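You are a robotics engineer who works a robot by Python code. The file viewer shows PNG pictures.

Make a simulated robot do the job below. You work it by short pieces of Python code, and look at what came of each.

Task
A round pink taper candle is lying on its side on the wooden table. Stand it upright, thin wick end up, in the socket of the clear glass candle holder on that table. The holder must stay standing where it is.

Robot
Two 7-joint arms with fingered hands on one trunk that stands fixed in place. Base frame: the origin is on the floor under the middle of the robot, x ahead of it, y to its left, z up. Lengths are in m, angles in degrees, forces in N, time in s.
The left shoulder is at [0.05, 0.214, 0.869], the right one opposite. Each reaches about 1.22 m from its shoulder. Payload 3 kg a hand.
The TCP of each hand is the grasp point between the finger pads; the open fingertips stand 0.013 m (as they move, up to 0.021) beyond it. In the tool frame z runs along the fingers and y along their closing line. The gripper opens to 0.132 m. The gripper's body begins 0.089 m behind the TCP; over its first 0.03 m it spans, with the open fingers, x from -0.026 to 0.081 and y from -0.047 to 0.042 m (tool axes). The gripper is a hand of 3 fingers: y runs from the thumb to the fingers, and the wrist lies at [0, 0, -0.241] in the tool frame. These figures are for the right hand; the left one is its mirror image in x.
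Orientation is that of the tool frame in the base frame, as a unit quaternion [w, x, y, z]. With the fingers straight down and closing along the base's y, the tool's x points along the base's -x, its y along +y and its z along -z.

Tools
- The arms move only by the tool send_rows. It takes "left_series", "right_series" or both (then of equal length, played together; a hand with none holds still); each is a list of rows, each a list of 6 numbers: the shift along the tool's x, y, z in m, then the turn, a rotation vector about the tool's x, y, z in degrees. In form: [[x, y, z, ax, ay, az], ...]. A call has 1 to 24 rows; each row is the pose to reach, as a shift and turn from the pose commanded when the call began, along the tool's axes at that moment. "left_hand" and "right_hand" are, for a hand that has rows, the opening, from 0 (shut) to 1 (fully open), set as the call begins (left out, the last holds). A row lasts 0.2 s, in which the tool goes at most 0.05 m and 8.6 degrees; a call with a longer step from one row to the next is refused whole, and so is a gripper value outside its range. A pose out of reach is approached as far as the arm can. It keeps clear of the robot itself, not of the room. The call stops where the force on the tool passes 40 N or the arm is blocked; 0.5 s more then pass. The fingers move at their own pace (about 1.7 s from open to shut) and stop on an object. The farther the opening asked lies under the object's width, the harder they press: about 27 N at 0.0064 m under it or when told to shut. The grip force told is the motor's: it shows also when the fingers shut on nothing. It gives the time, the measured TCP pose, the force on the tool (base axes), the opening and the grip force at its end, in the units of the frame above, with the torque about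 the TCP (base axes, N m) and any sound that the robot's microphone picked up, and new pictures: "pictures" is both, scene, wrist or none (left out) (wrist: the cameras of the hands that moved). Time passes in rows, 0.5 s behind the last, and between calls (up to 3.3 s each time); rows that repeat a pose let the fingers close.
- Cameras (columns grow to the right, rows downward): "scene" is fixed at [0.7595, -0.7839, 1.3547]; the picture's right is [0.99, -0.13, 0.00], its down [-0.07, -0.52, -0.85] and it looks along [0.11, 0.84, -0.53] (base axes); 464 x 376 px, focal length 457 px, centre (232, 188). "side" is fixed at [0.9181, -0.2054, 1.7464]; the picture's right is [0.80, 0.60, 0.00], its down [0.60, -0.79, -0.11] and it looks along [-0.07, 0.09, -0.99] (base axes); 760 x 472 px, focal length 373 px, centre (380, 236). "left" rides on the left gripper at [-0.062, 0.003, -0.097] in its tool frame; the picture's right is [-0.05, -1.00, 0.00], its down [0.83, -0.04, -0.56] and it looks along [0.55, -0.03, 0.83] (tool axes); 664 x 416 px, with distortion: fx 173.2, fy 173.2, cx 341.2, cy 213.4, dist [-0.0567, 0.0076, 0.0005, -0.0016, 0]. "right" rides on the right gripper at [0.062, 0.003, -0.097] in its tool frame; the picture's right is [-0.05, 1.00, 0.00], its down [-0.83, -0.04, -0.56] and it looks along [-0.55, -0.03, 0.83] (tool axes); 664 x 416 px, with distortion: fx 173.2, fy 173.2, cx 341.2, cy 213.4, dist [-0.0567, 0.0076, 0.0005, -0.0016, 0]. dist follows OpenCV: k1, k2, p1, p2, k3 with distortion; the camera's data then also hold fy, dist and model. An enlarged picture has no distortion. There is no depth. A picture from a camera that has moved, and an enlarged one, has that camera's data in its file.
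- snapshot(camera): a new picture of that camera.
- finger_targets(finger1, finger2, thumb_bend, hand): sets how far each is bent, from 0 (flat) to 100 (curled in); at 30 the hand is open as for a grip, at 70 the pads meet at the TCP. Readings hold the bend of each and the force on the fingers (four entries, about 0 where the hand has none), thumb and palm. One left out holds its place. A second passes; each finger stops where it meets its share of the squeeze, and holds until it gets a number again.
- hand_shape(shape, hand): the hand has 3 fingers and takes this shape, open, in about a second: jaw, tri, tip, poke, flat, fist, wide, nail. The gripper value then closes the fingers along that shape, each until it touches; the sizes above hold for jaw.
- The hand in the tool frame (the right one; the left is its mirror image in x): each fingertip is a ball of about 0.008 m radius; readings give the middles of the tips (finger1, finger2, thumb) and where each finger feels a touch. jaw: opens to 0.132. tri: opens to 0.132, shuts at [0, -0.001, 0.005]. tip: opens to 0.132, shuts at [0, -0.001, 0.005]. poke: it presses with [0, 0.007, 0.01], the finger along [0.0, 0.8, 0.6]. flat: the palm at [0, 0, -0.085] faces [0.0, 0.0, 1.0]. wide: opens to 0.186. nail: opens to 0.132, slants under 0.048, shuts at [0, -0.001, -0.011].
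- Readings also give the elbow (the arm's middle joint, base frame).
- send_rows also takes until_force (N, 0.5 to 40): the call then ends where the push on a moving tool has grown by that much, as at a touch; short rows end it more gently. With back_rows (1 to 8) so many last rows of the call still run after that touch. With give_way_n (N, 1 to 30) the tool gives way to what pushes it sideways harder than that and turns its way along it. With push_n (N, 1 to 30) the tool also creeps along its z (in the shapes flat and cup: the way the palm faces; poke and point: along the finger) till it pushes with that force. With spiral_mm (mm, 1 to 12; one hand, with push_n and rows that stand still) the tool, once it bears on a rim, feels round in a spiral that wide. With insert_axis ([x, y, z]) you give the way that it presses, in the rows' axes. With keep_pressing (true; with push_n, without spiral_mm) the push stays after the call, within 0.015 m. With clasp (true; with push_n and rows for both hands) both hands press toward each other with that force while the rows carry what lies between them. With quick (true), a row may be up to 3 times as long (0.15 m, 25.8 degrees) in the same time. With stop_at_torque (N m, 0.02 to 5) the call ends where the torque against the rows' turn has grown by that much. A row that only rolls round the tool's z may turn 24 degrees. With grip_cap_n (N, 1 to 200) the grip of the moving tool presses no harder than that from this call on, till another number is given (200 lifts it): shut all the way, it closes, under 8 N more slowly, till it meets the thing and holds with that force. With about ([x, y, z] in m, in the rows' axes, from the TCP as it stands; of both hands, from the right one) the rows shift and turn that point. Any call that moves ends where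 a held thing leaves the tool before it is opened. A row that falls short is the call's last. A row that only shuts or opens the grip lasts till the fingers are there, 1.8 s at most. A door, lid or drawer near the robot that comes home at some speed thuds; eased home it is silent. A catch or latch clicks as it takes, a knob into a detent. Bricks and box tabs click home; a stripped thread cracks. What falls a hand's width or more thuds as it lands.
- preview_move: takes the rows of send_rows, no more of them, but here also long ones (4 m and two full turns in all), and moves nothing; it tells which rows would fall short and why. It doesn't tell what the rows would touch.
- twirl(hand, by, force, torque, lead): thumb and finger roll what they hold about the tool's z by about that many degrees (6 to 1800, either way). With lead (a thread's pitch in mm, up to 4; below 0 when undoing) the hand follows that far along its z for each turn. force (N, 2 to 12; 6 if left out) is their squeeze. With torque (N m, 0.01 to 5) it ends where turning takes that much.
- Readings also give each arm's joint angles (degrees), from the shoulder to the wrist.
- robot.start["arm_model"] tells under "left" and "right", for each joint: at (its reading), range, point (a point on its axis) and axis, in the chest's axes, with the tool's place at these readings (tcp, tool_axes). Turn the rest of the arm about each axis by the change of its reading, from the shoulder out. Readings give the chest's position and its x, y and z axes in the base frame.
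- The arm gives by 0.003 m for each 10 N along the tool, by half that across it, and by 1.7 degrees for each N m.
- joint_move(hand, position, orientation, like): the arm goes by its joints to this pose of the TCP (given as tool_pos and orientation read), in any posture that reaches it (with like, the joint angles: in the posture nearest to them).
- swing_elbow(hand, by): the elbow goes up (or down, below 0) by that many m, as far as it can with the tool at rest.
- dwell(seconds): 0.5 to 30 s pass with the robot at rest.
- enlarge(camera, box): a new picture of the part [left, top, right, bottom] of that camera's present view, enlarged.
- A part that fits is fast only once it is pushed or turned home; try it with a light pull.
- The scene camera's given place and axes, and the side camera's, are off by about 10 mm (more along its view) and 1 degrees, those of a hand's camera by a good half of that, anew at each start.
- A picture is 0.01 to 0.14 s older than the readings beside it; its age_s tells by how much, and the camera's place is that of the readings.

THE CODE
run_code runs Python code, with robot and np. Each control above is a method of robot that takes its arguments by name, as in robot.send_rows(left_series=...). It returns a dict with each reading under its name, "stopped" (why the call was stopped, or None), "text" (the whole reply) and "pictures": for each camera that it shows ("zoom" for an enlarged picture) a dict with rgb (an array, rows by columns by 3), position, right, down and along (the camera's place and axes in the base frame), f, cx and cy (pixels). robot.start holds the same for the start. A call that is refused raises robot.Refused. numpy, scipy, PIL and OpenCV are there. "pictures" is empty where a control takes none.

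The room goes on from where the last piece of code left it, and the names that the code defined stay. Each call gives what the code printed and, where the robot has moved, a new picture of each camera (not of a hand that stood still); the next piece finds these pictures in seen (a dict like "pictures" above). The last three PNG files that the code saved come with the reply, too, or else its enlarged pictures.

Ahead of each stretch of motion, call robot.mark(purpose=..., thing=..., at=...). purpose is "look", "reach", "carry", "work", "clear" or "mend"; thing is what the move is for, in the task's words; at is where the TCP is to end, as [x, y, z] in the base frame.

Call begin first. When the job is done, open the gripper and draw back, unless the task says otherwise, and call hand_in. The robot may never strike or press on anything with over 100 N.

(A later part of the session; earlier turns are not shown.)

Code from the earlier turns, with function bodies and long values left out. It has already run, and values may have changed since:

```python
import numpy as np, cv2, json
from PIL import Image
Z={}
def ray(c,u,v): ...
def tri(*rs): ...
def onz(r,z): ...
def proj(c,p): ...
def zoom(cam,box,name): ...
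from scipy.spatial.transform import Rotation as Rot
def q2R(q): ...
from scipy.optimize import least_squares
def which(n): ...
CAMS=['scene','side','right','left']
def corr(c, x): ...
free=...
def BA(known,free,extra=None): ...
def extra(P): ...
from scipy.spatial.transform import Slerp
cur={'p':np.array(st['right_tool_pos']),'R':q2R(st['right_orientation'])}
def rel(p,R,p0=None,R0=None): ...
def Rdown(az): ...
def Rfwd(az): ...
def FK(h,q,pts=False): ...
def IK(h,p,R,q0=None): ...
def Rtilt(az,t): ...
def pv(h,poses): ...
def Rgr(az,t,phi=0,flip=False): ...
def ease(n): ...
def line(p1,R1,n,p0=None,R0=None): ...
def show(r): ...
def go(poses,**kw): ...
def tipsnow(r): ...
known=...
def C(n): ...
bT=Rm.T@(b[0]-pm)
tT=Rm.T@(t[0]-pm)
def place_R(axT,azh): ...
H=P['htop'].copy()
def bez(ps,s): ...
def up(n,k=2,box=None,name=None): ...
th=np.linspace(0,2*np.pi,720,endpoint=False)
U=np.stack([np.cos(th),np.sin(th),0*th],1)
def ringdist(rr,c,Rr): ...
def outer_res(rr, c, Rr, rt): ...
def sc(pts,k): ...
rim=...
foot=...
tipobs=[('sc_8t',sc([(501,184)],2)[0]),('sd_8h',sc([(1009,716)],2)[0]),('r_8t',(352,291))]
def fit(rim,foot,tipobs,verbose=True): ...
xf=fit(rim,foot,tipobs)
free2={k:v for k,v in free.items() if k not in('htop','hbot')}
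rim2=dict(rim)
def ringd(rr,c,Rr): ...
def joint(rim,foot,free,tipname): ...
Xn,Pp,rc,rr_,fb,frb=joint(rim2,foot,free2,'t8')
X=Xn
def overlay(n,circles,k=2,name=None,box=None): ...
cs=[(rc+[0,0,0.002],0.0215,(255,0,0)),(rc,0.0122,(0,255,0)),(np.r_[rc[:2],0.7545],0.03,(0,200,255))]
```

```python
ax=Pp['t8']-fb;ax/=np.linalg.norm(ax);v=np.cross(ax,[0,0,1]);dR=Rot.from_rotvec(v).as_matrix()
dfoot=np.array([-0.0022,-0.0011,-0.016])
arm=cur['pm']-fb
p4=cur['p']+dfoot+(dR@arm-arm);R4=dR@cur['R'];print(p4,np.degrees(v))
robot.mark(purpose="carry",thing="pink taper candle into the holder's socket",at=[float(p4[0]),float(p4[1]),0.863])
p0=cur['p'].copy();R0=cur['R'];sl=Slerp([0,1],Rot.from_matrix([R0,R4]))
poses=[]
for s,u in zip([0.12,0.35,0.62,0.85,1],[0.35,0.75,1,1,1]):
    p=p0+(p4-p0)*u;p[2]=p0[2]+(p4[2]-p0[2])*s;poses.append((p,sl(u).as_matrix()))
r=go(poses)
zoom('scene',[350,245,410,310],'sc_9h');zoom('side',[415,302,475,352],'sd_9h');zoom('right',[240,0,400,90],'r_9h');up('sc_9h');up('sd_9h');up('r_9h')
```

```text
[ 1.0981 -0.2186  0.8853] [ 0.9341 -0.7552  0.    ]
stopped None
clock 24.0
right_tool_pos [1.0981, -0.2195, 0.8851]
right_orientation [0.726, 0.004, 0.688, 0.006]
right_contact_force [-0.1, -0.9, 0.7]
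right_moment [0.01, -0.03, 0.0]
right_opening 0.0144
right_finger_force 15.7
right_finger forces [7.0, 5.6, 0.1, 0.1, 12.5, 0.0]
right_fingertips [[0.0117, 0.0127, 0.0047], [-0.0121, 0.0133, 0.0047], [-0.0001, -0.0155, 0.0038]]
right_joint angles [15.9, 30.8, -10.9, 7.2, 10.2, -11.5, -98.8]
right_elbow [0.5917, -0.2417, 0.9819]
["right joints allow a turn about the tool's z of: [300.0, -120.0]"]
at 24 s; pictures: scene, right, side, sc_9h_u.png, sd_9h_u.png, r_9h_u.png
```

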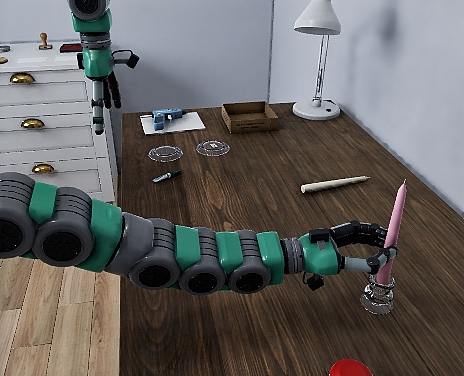

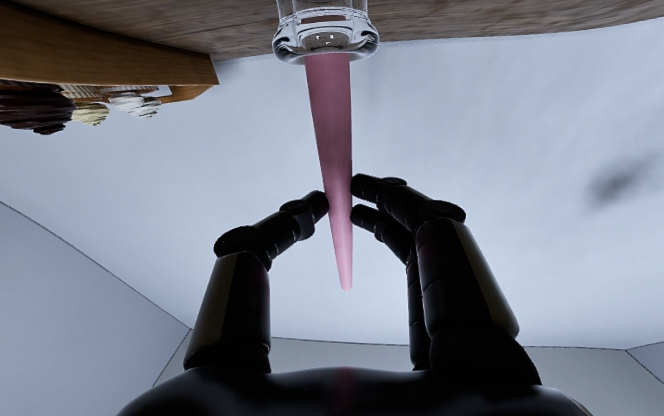

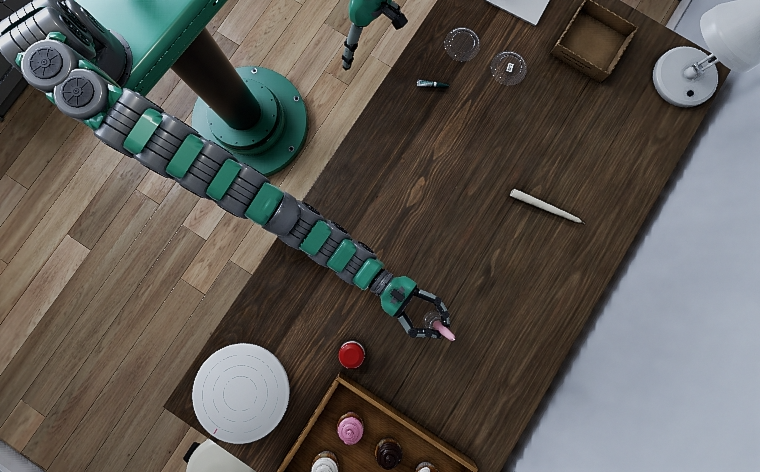

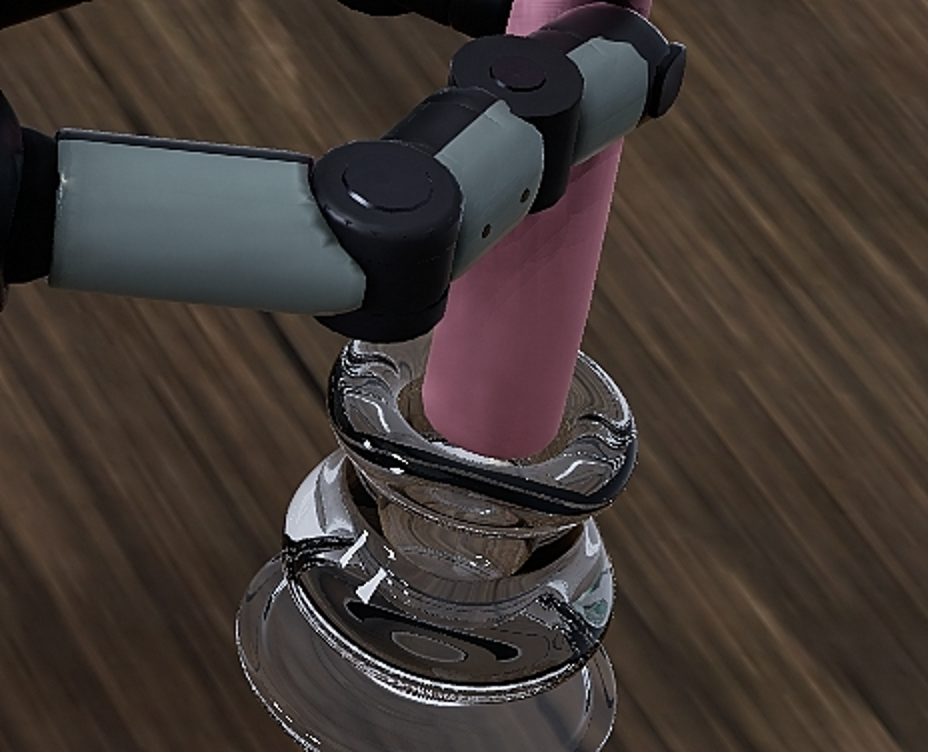

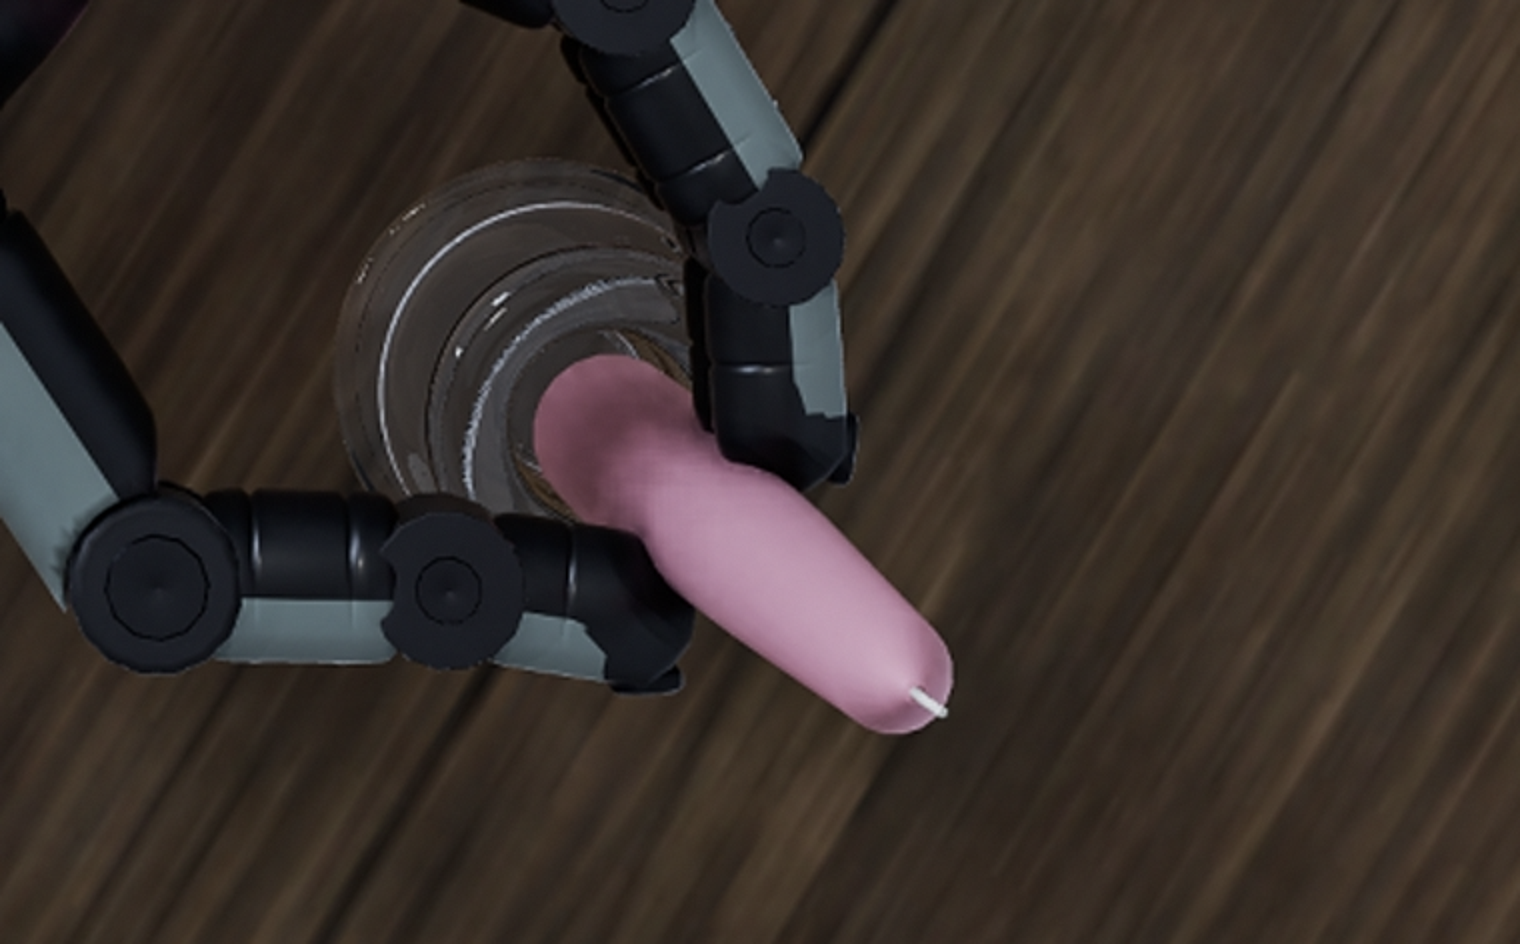

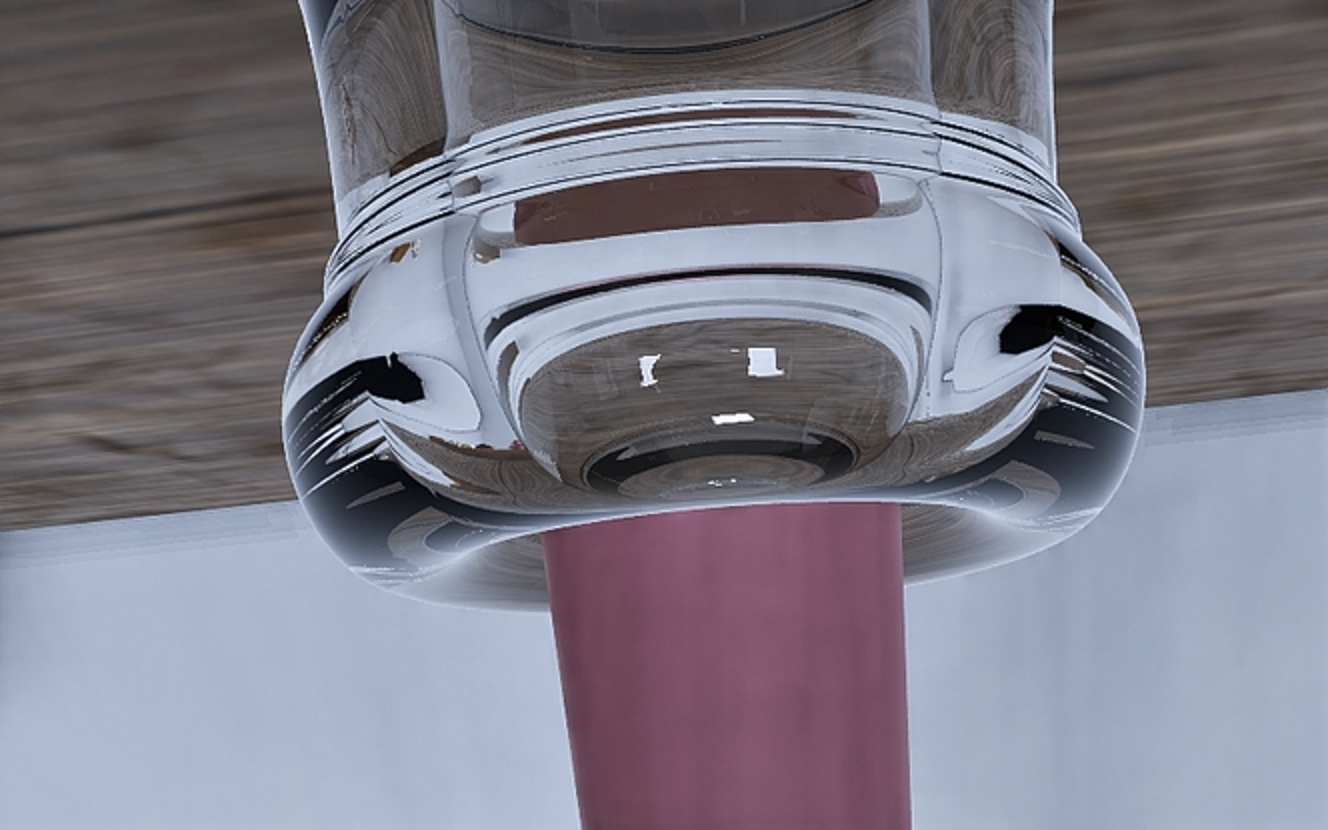

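```python
p0=cur['p'].copy();R4=cur['R']
dz=np.cumsum([0.003]*5+[0.0015]*15)
r=go([(p0-[0,0,d],R4) for d in dz],until_force=4)
zoom('scene',[345,245,415,325],'sc_10h');zoom('side',[415,302,475,352],'sd_10h');zoom('right',[220,0,440,140],'r_10h');up('sc_10h');up('sd_10h');up('r_10h')
```

```text
stopped None
clock 28.2
right_tool_pos [1.0977, -0.2172, 0.8481]
right_orientation [0.726, 0.004, 0.687, 0.006]
right_contact_force [0.5, -0.3, 2.1]
right_moment [0.05, 0.01, -0.03]
right_opening 0.0144
right_finger_force 15.7
right_finger forces [8.2, 5.4, 0.0, 0.1, 13.7, 0.0]
right_fingertips [[0.0117, 0.0127, 0.0047], [-0.0118, 0.0121, 0.0043], [-0.0001, -0.0155, 0.0038]]
right_joint angles [15.3, 32.6, -10.2, 6.0, 8.5, -11.6, -99.1]
right_elbow [0.5877, -0.2401, 0.9456]
["right joints allow a turn about the tool's z of: [290.0, -110.0]"]
at 28 s; pictures: scene, right, side, sc_10h_u.png, sd_10h_u.png, r_10h_u.png
```

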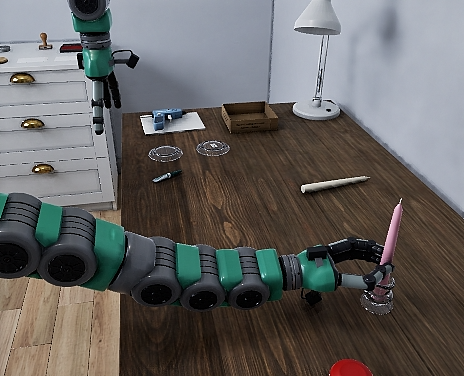

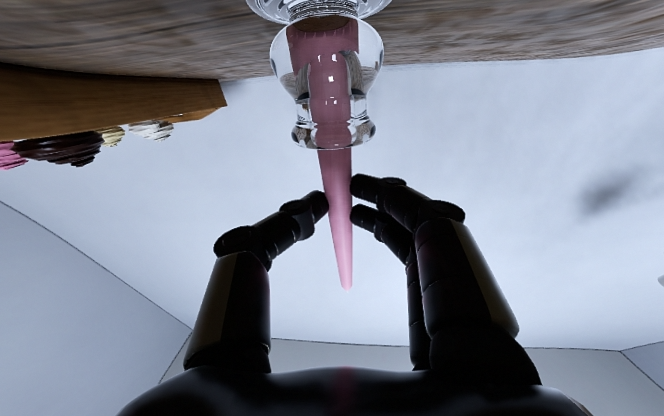

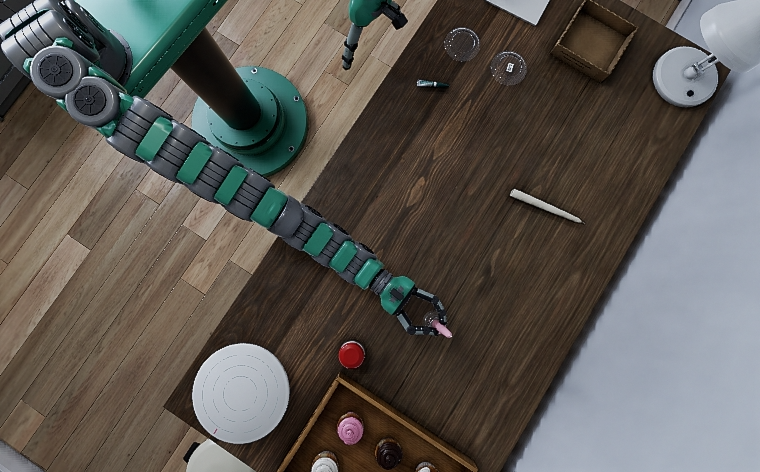

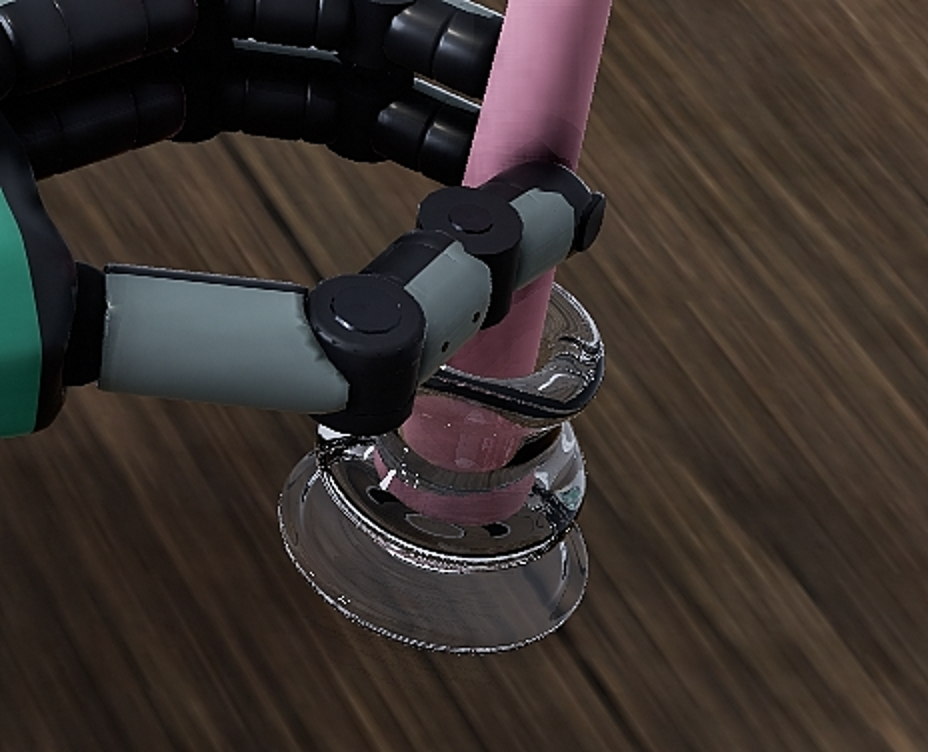

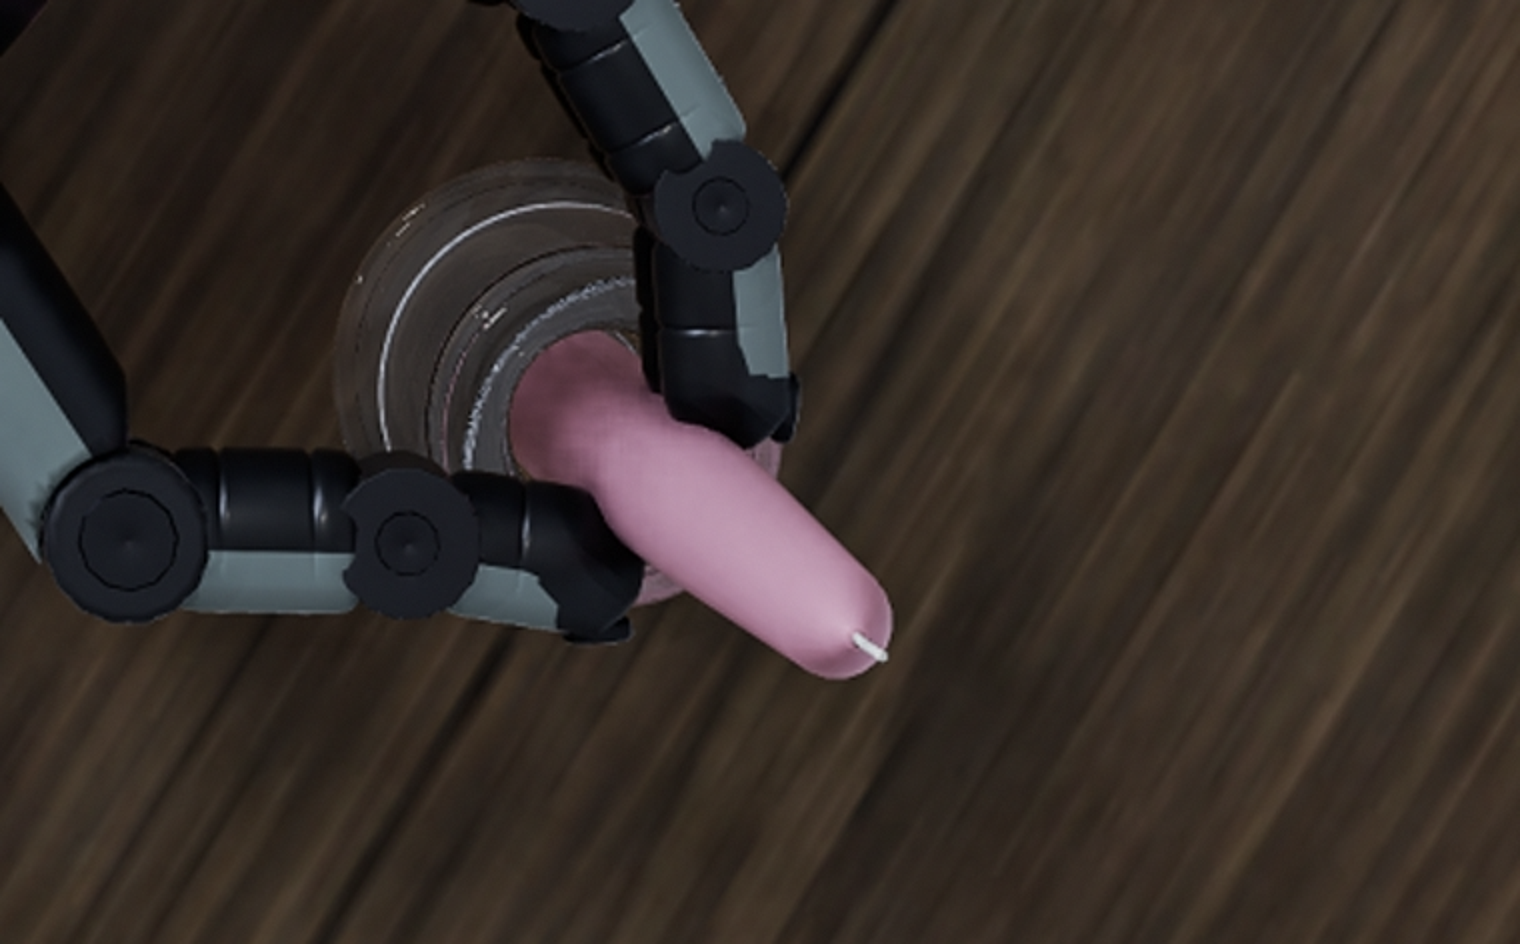

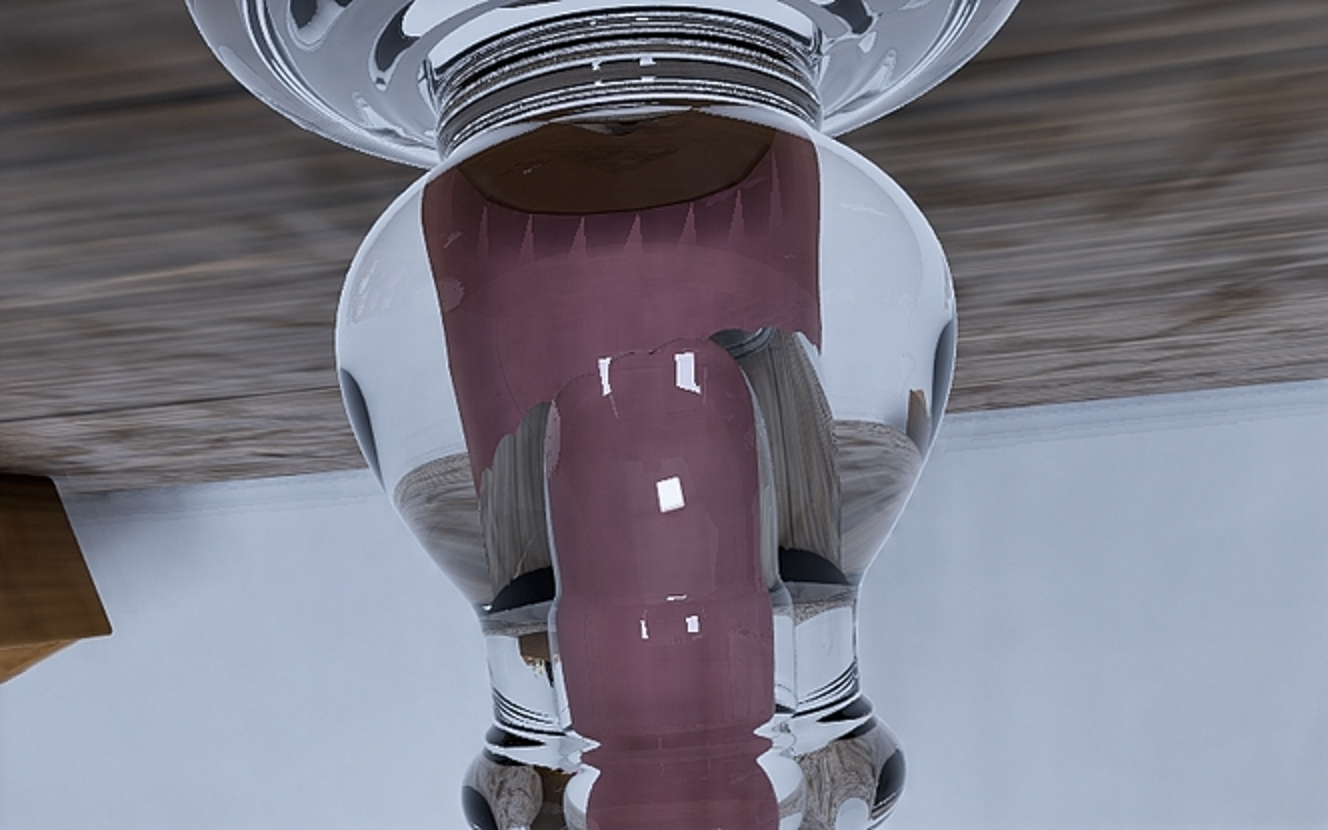

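```python
robot.mark(purpose="work",thing="press the pink taper candle home in the socket",at=[1.098,-0.218,0.846])
pc=p0-[0,0,dz[-1]];cur['p']=pc.copy();cur['R']=R4
r=go([(pc-[0,0,0.0007*i],R4) for i in range(1,6)],until_force=4)
zoom('right',[220,0,440,140],'r_11h');zoom('scene',[290,180,440,330],'sc_11');up('r_11h');up('sc_11')
```

```text
stopped stopped in row 5 (right hand): the force on the tool changed by as much as was asked; the commanded pose now lies on the row's line, as far along as the tool got
clock 29.7
right_tool_pos [1.0982, -0.2174, 0.8481]
right_orientation [0.726, 0.005, 0.687, 0.006]
right_contact_force [-0.7, 0.2, 1.7]
right_moment [0.02, -0.02, 0.0]
right_opening 0.0143
right_finger_force 15.8
right_finger forces [8.5, 5.6, 0.1, 0.0, 13.5, 0.0]
right_fingertips [[0.0117, 0.0127, 0.0047], [-0.0118, 0.0121, 0.0043], [-0.0001, -0.0155, 0.0038]]
right_joint angles [15.2, 32.6, -10.1, 5.9, 8.4, -11.5, -99.1]
right_elbow [0.5943, -0.239, 0.9439]
["right joints allow a turn about the tool's z of: [290.0, -110.0]", "stopped in row 5 (right hand): the force on the tool changed by as much as was asked; the commanded pose now lies on the row's line, as far along as the tool got"]
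at 30 s; pictures: scene, side, sc_11.png, r_11h_u.png, sc_11_u.png
```

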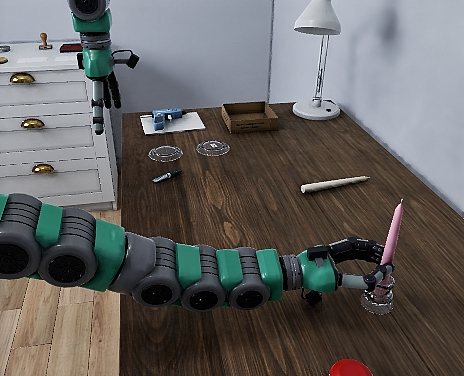

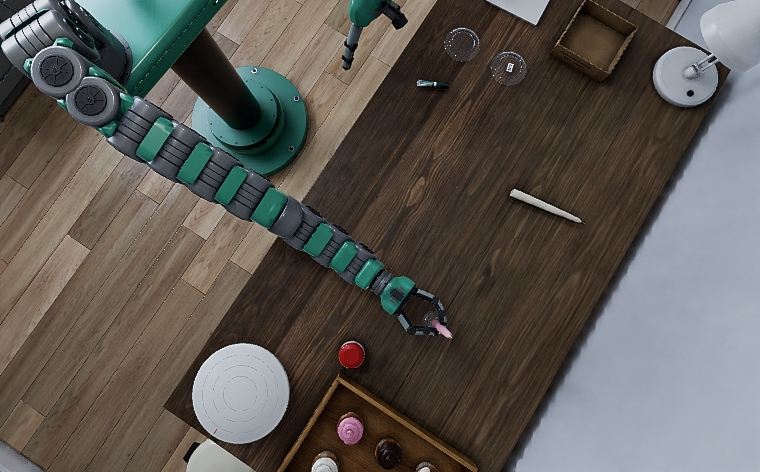

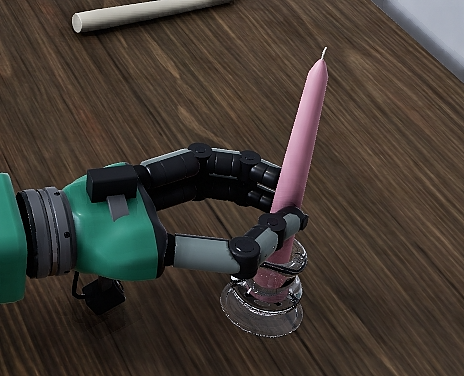

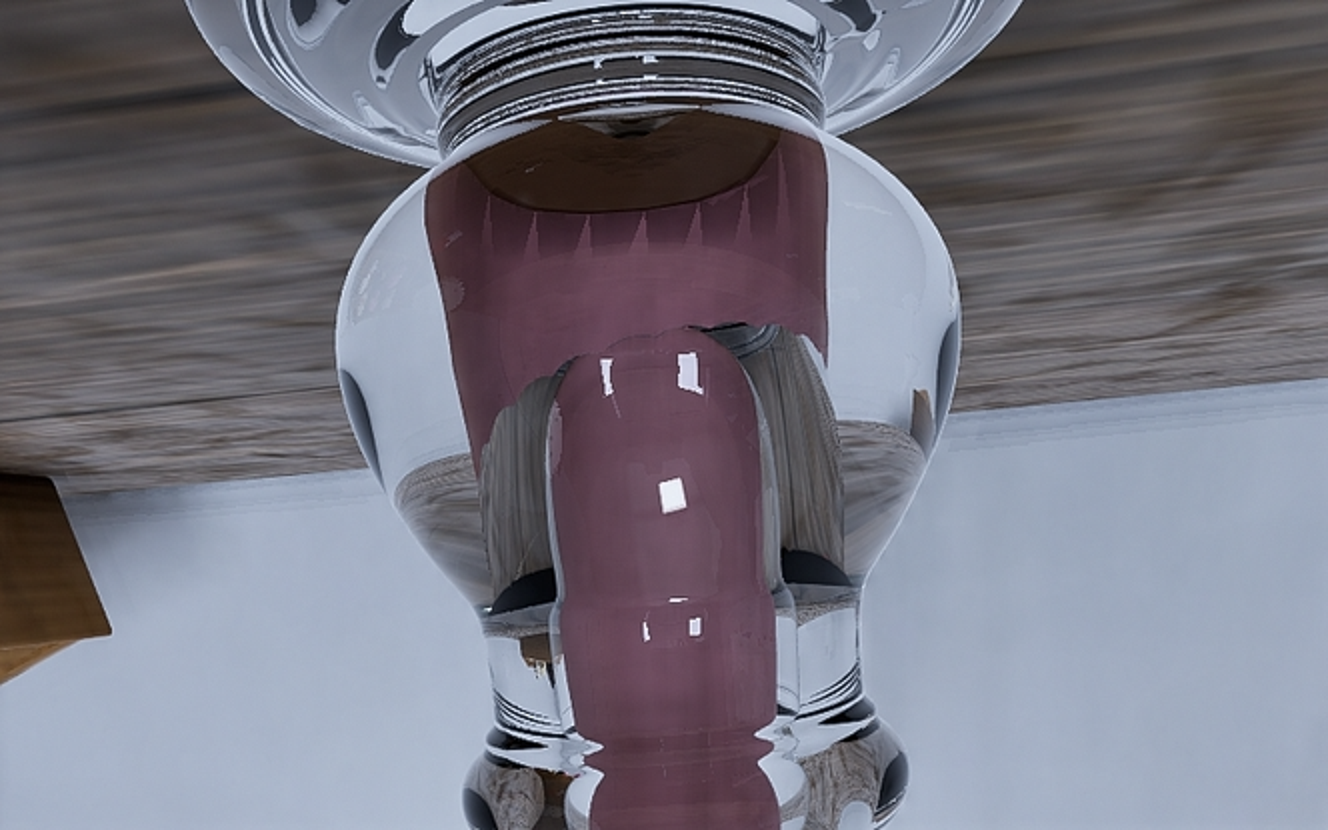

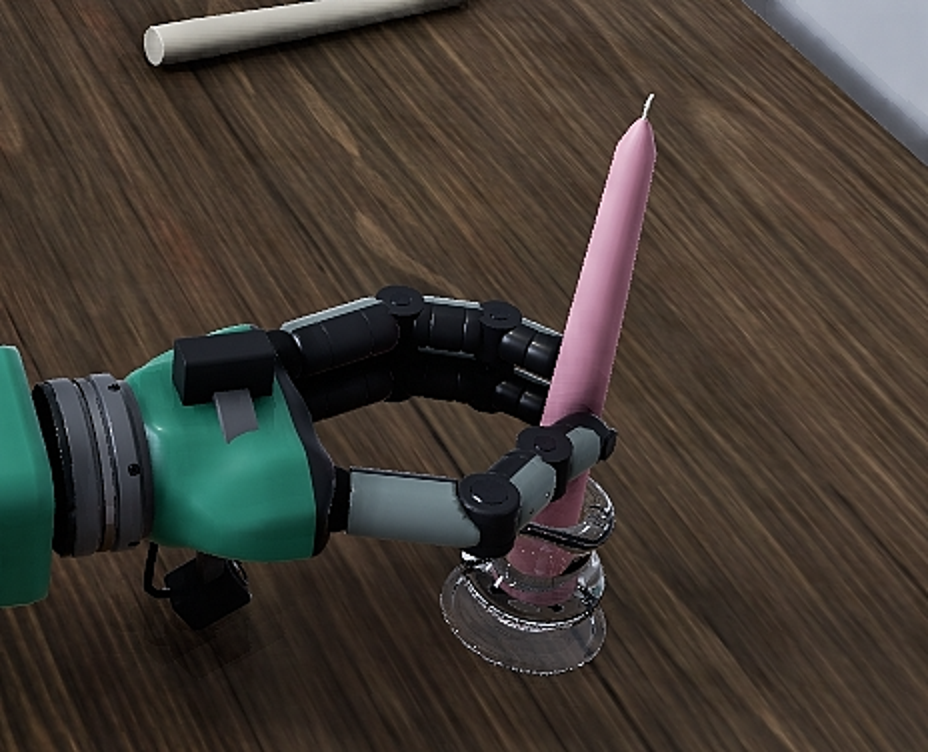

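```python
p0=cur['p'].copy();R0=cur['R']
p5=p0+[-0.15,0,0.09]
robot.mark(purpose="clear",thing="pink taper candle",at=[float(v) for v in p5])
poses=[(p0,R0)]*3+line(p5,Rtilt(0,80),10)
print(pv('right',poses))
r=go(poses,right_hand=1.0)
zoom('scene',[320,180,450,330],'sc_12');zoom('side',[415,302,475,352],'sd_12');zoom('right',[270,0,410,170],'r_12');up('sc_12');up('sd_12',1);up('r_12')
```

```text
every row is in reach
stopped None
clock 34.7
right_tool_pos [0.9494, -0.2187, 0.9382]
right_orientation [0.645, -0.001, 0.764, 0.001]
right_contact_force [-0.1, -0.3, 0.2]
right_moment [-0.01, -0.02, 0.0]
right_opening 0.1313
right_finger_force 0.1
right_finger forces [0.0, 0.0, 0.1, 0.0, 0.0, 0.0]
right_fingertips [[0.0122, 0.0735, 0.0048], [-0.0118, 0.0745, 0.0053], [-0.0004, -0.0759, 0.0039]]
right_joint angles [14.0, 17.6, -15.5, 22.7, 10.8, -15.1, -77.6]
right_elbow [0.5047, -0.1817, 1.1744]
["right joints allow a turn about the tool's z of: [280.0, -100.0]"]
at 35 s; pictures: scene, right, side, sc_12_u.png, sd_12_u.png, r_12_u.png
```

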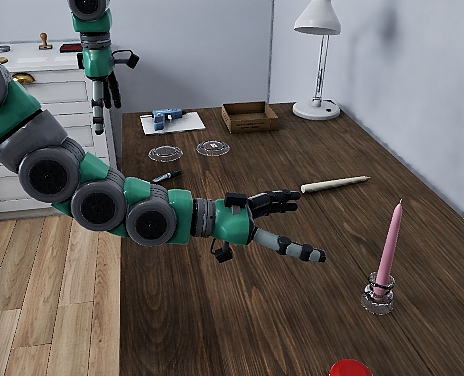

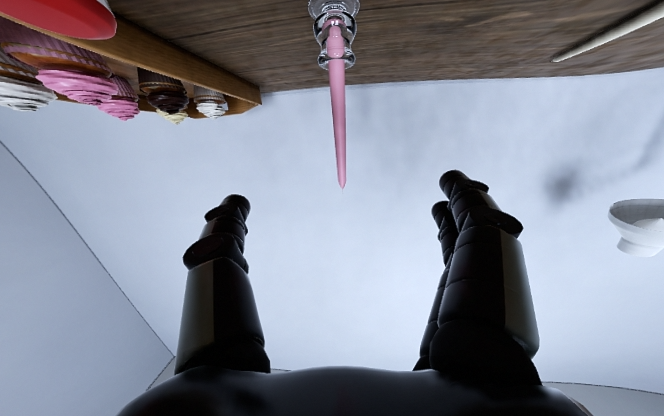

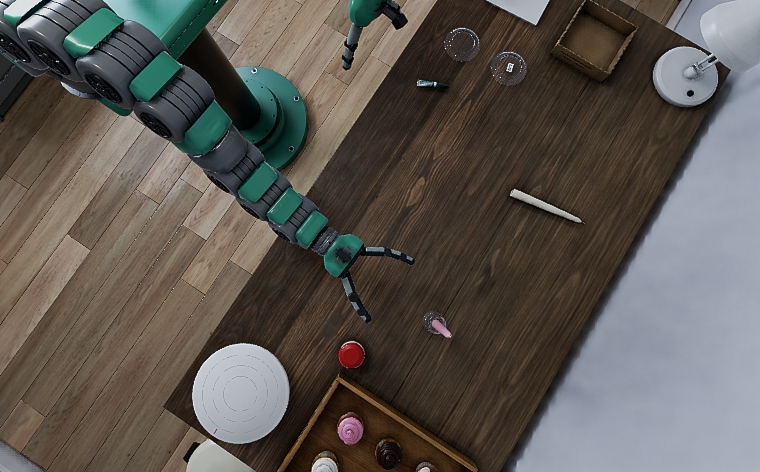

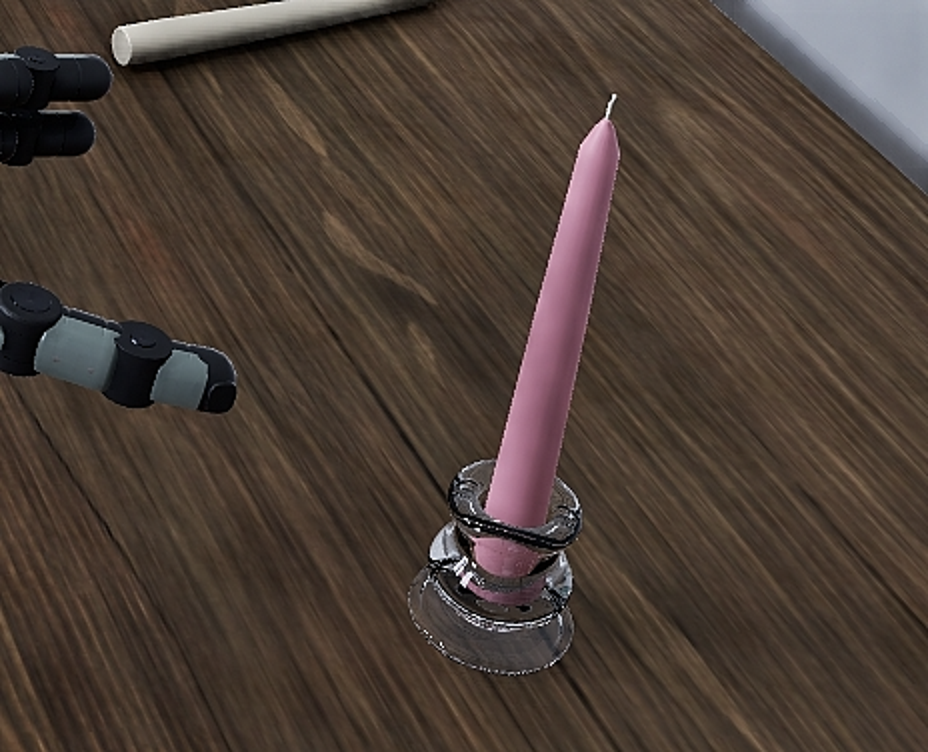

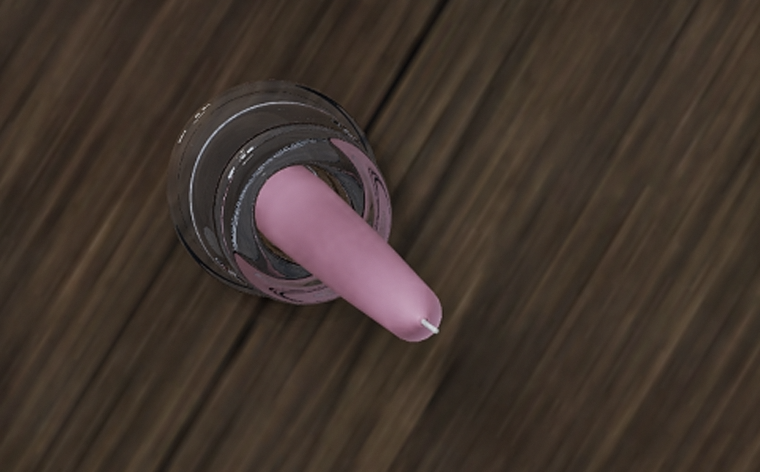

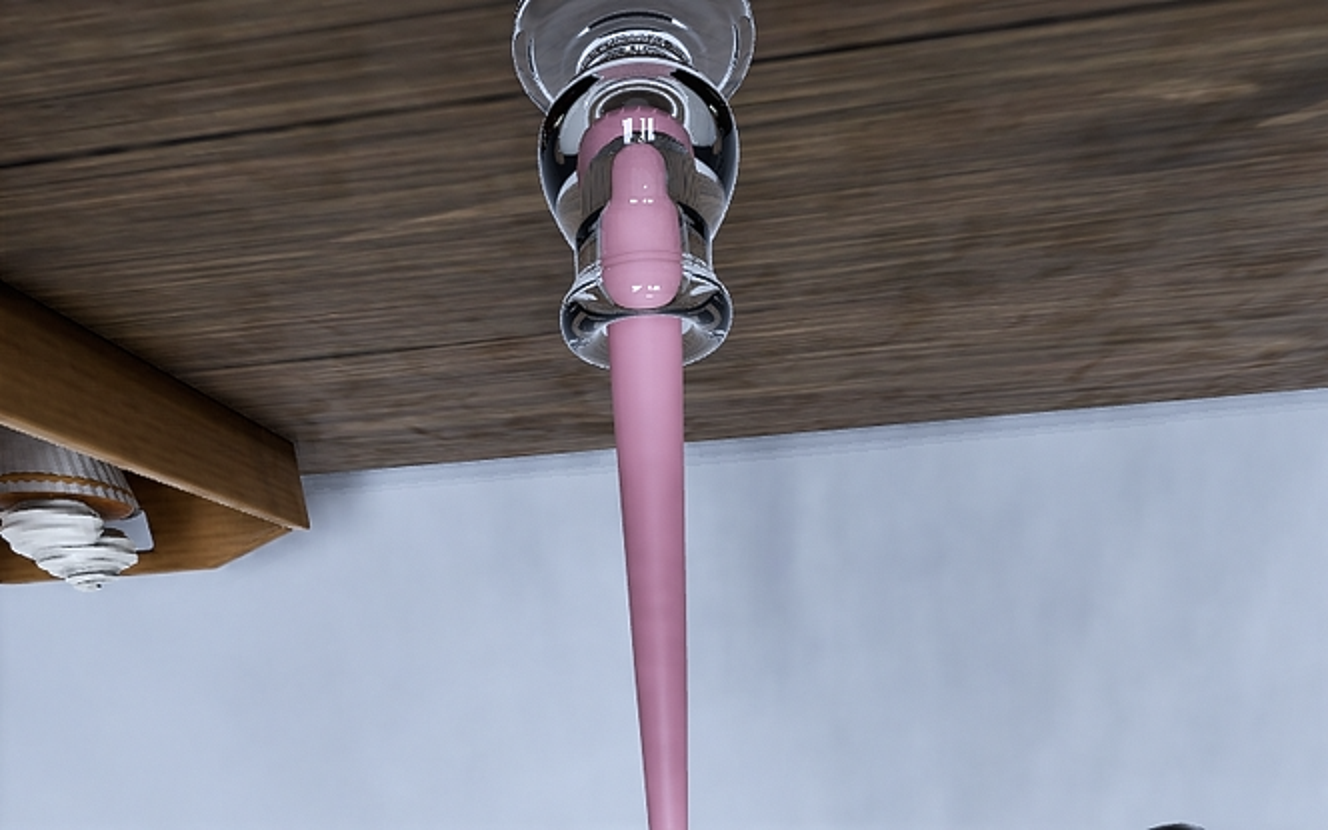

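```python
t=tri(ray(C('sc_12'),303.5,60),ray(C('sd_12'),422,321));print(t)
ax=t[0]-np.array([1.1048,-0.2195,0.7705]);print(np.degrees(np.arctan(np.hypot(*ax[:2])/ax[2])),np.linalg.norm(ax))
zoom('side',[405,298,465,348],'sd_13');zoom('scene',[345,260,415,325],'sc_13')
Image.fromarray(np.hstack([((Z['sd_13']['rgb'].astype(int)+Z['sd_h']['rgb'])//2).astype(np.uint8)[:376],((Z['sc_13']['rgb'].astype(int)+Z['sc_h']['rgb'])//2).astype(np.uint8)])).save('cmp.png')
```

```text
(array([ 1.1054, -0.2206,  0.9694]), [np.float64(0.0005196185983703102), np.float64(0.0005196185983705819)])
0.36379513306932587 0.1989212377345392
at 35 s; pictures: sd_13.png, sc_13.png, cmp.png
```

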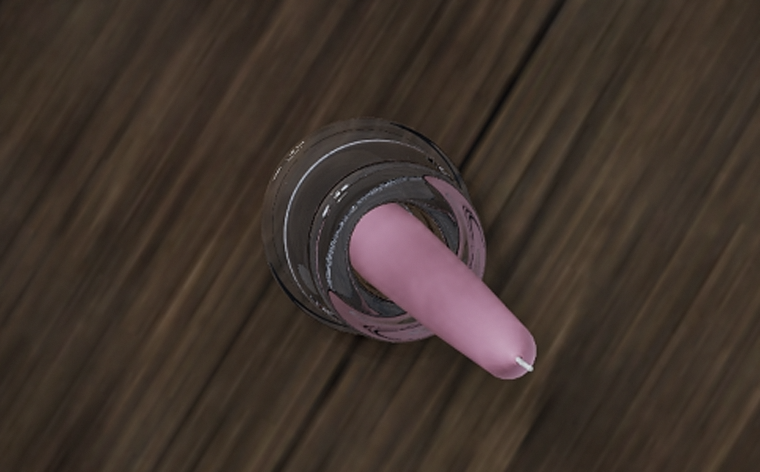

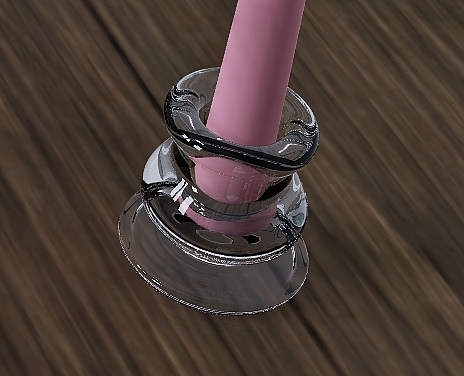

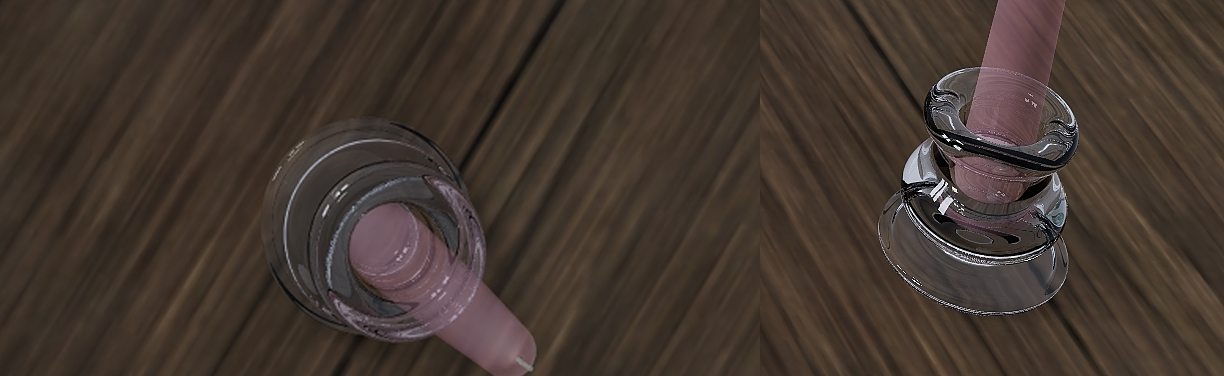

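Request:
hand_in()

```text
Handed in.
```

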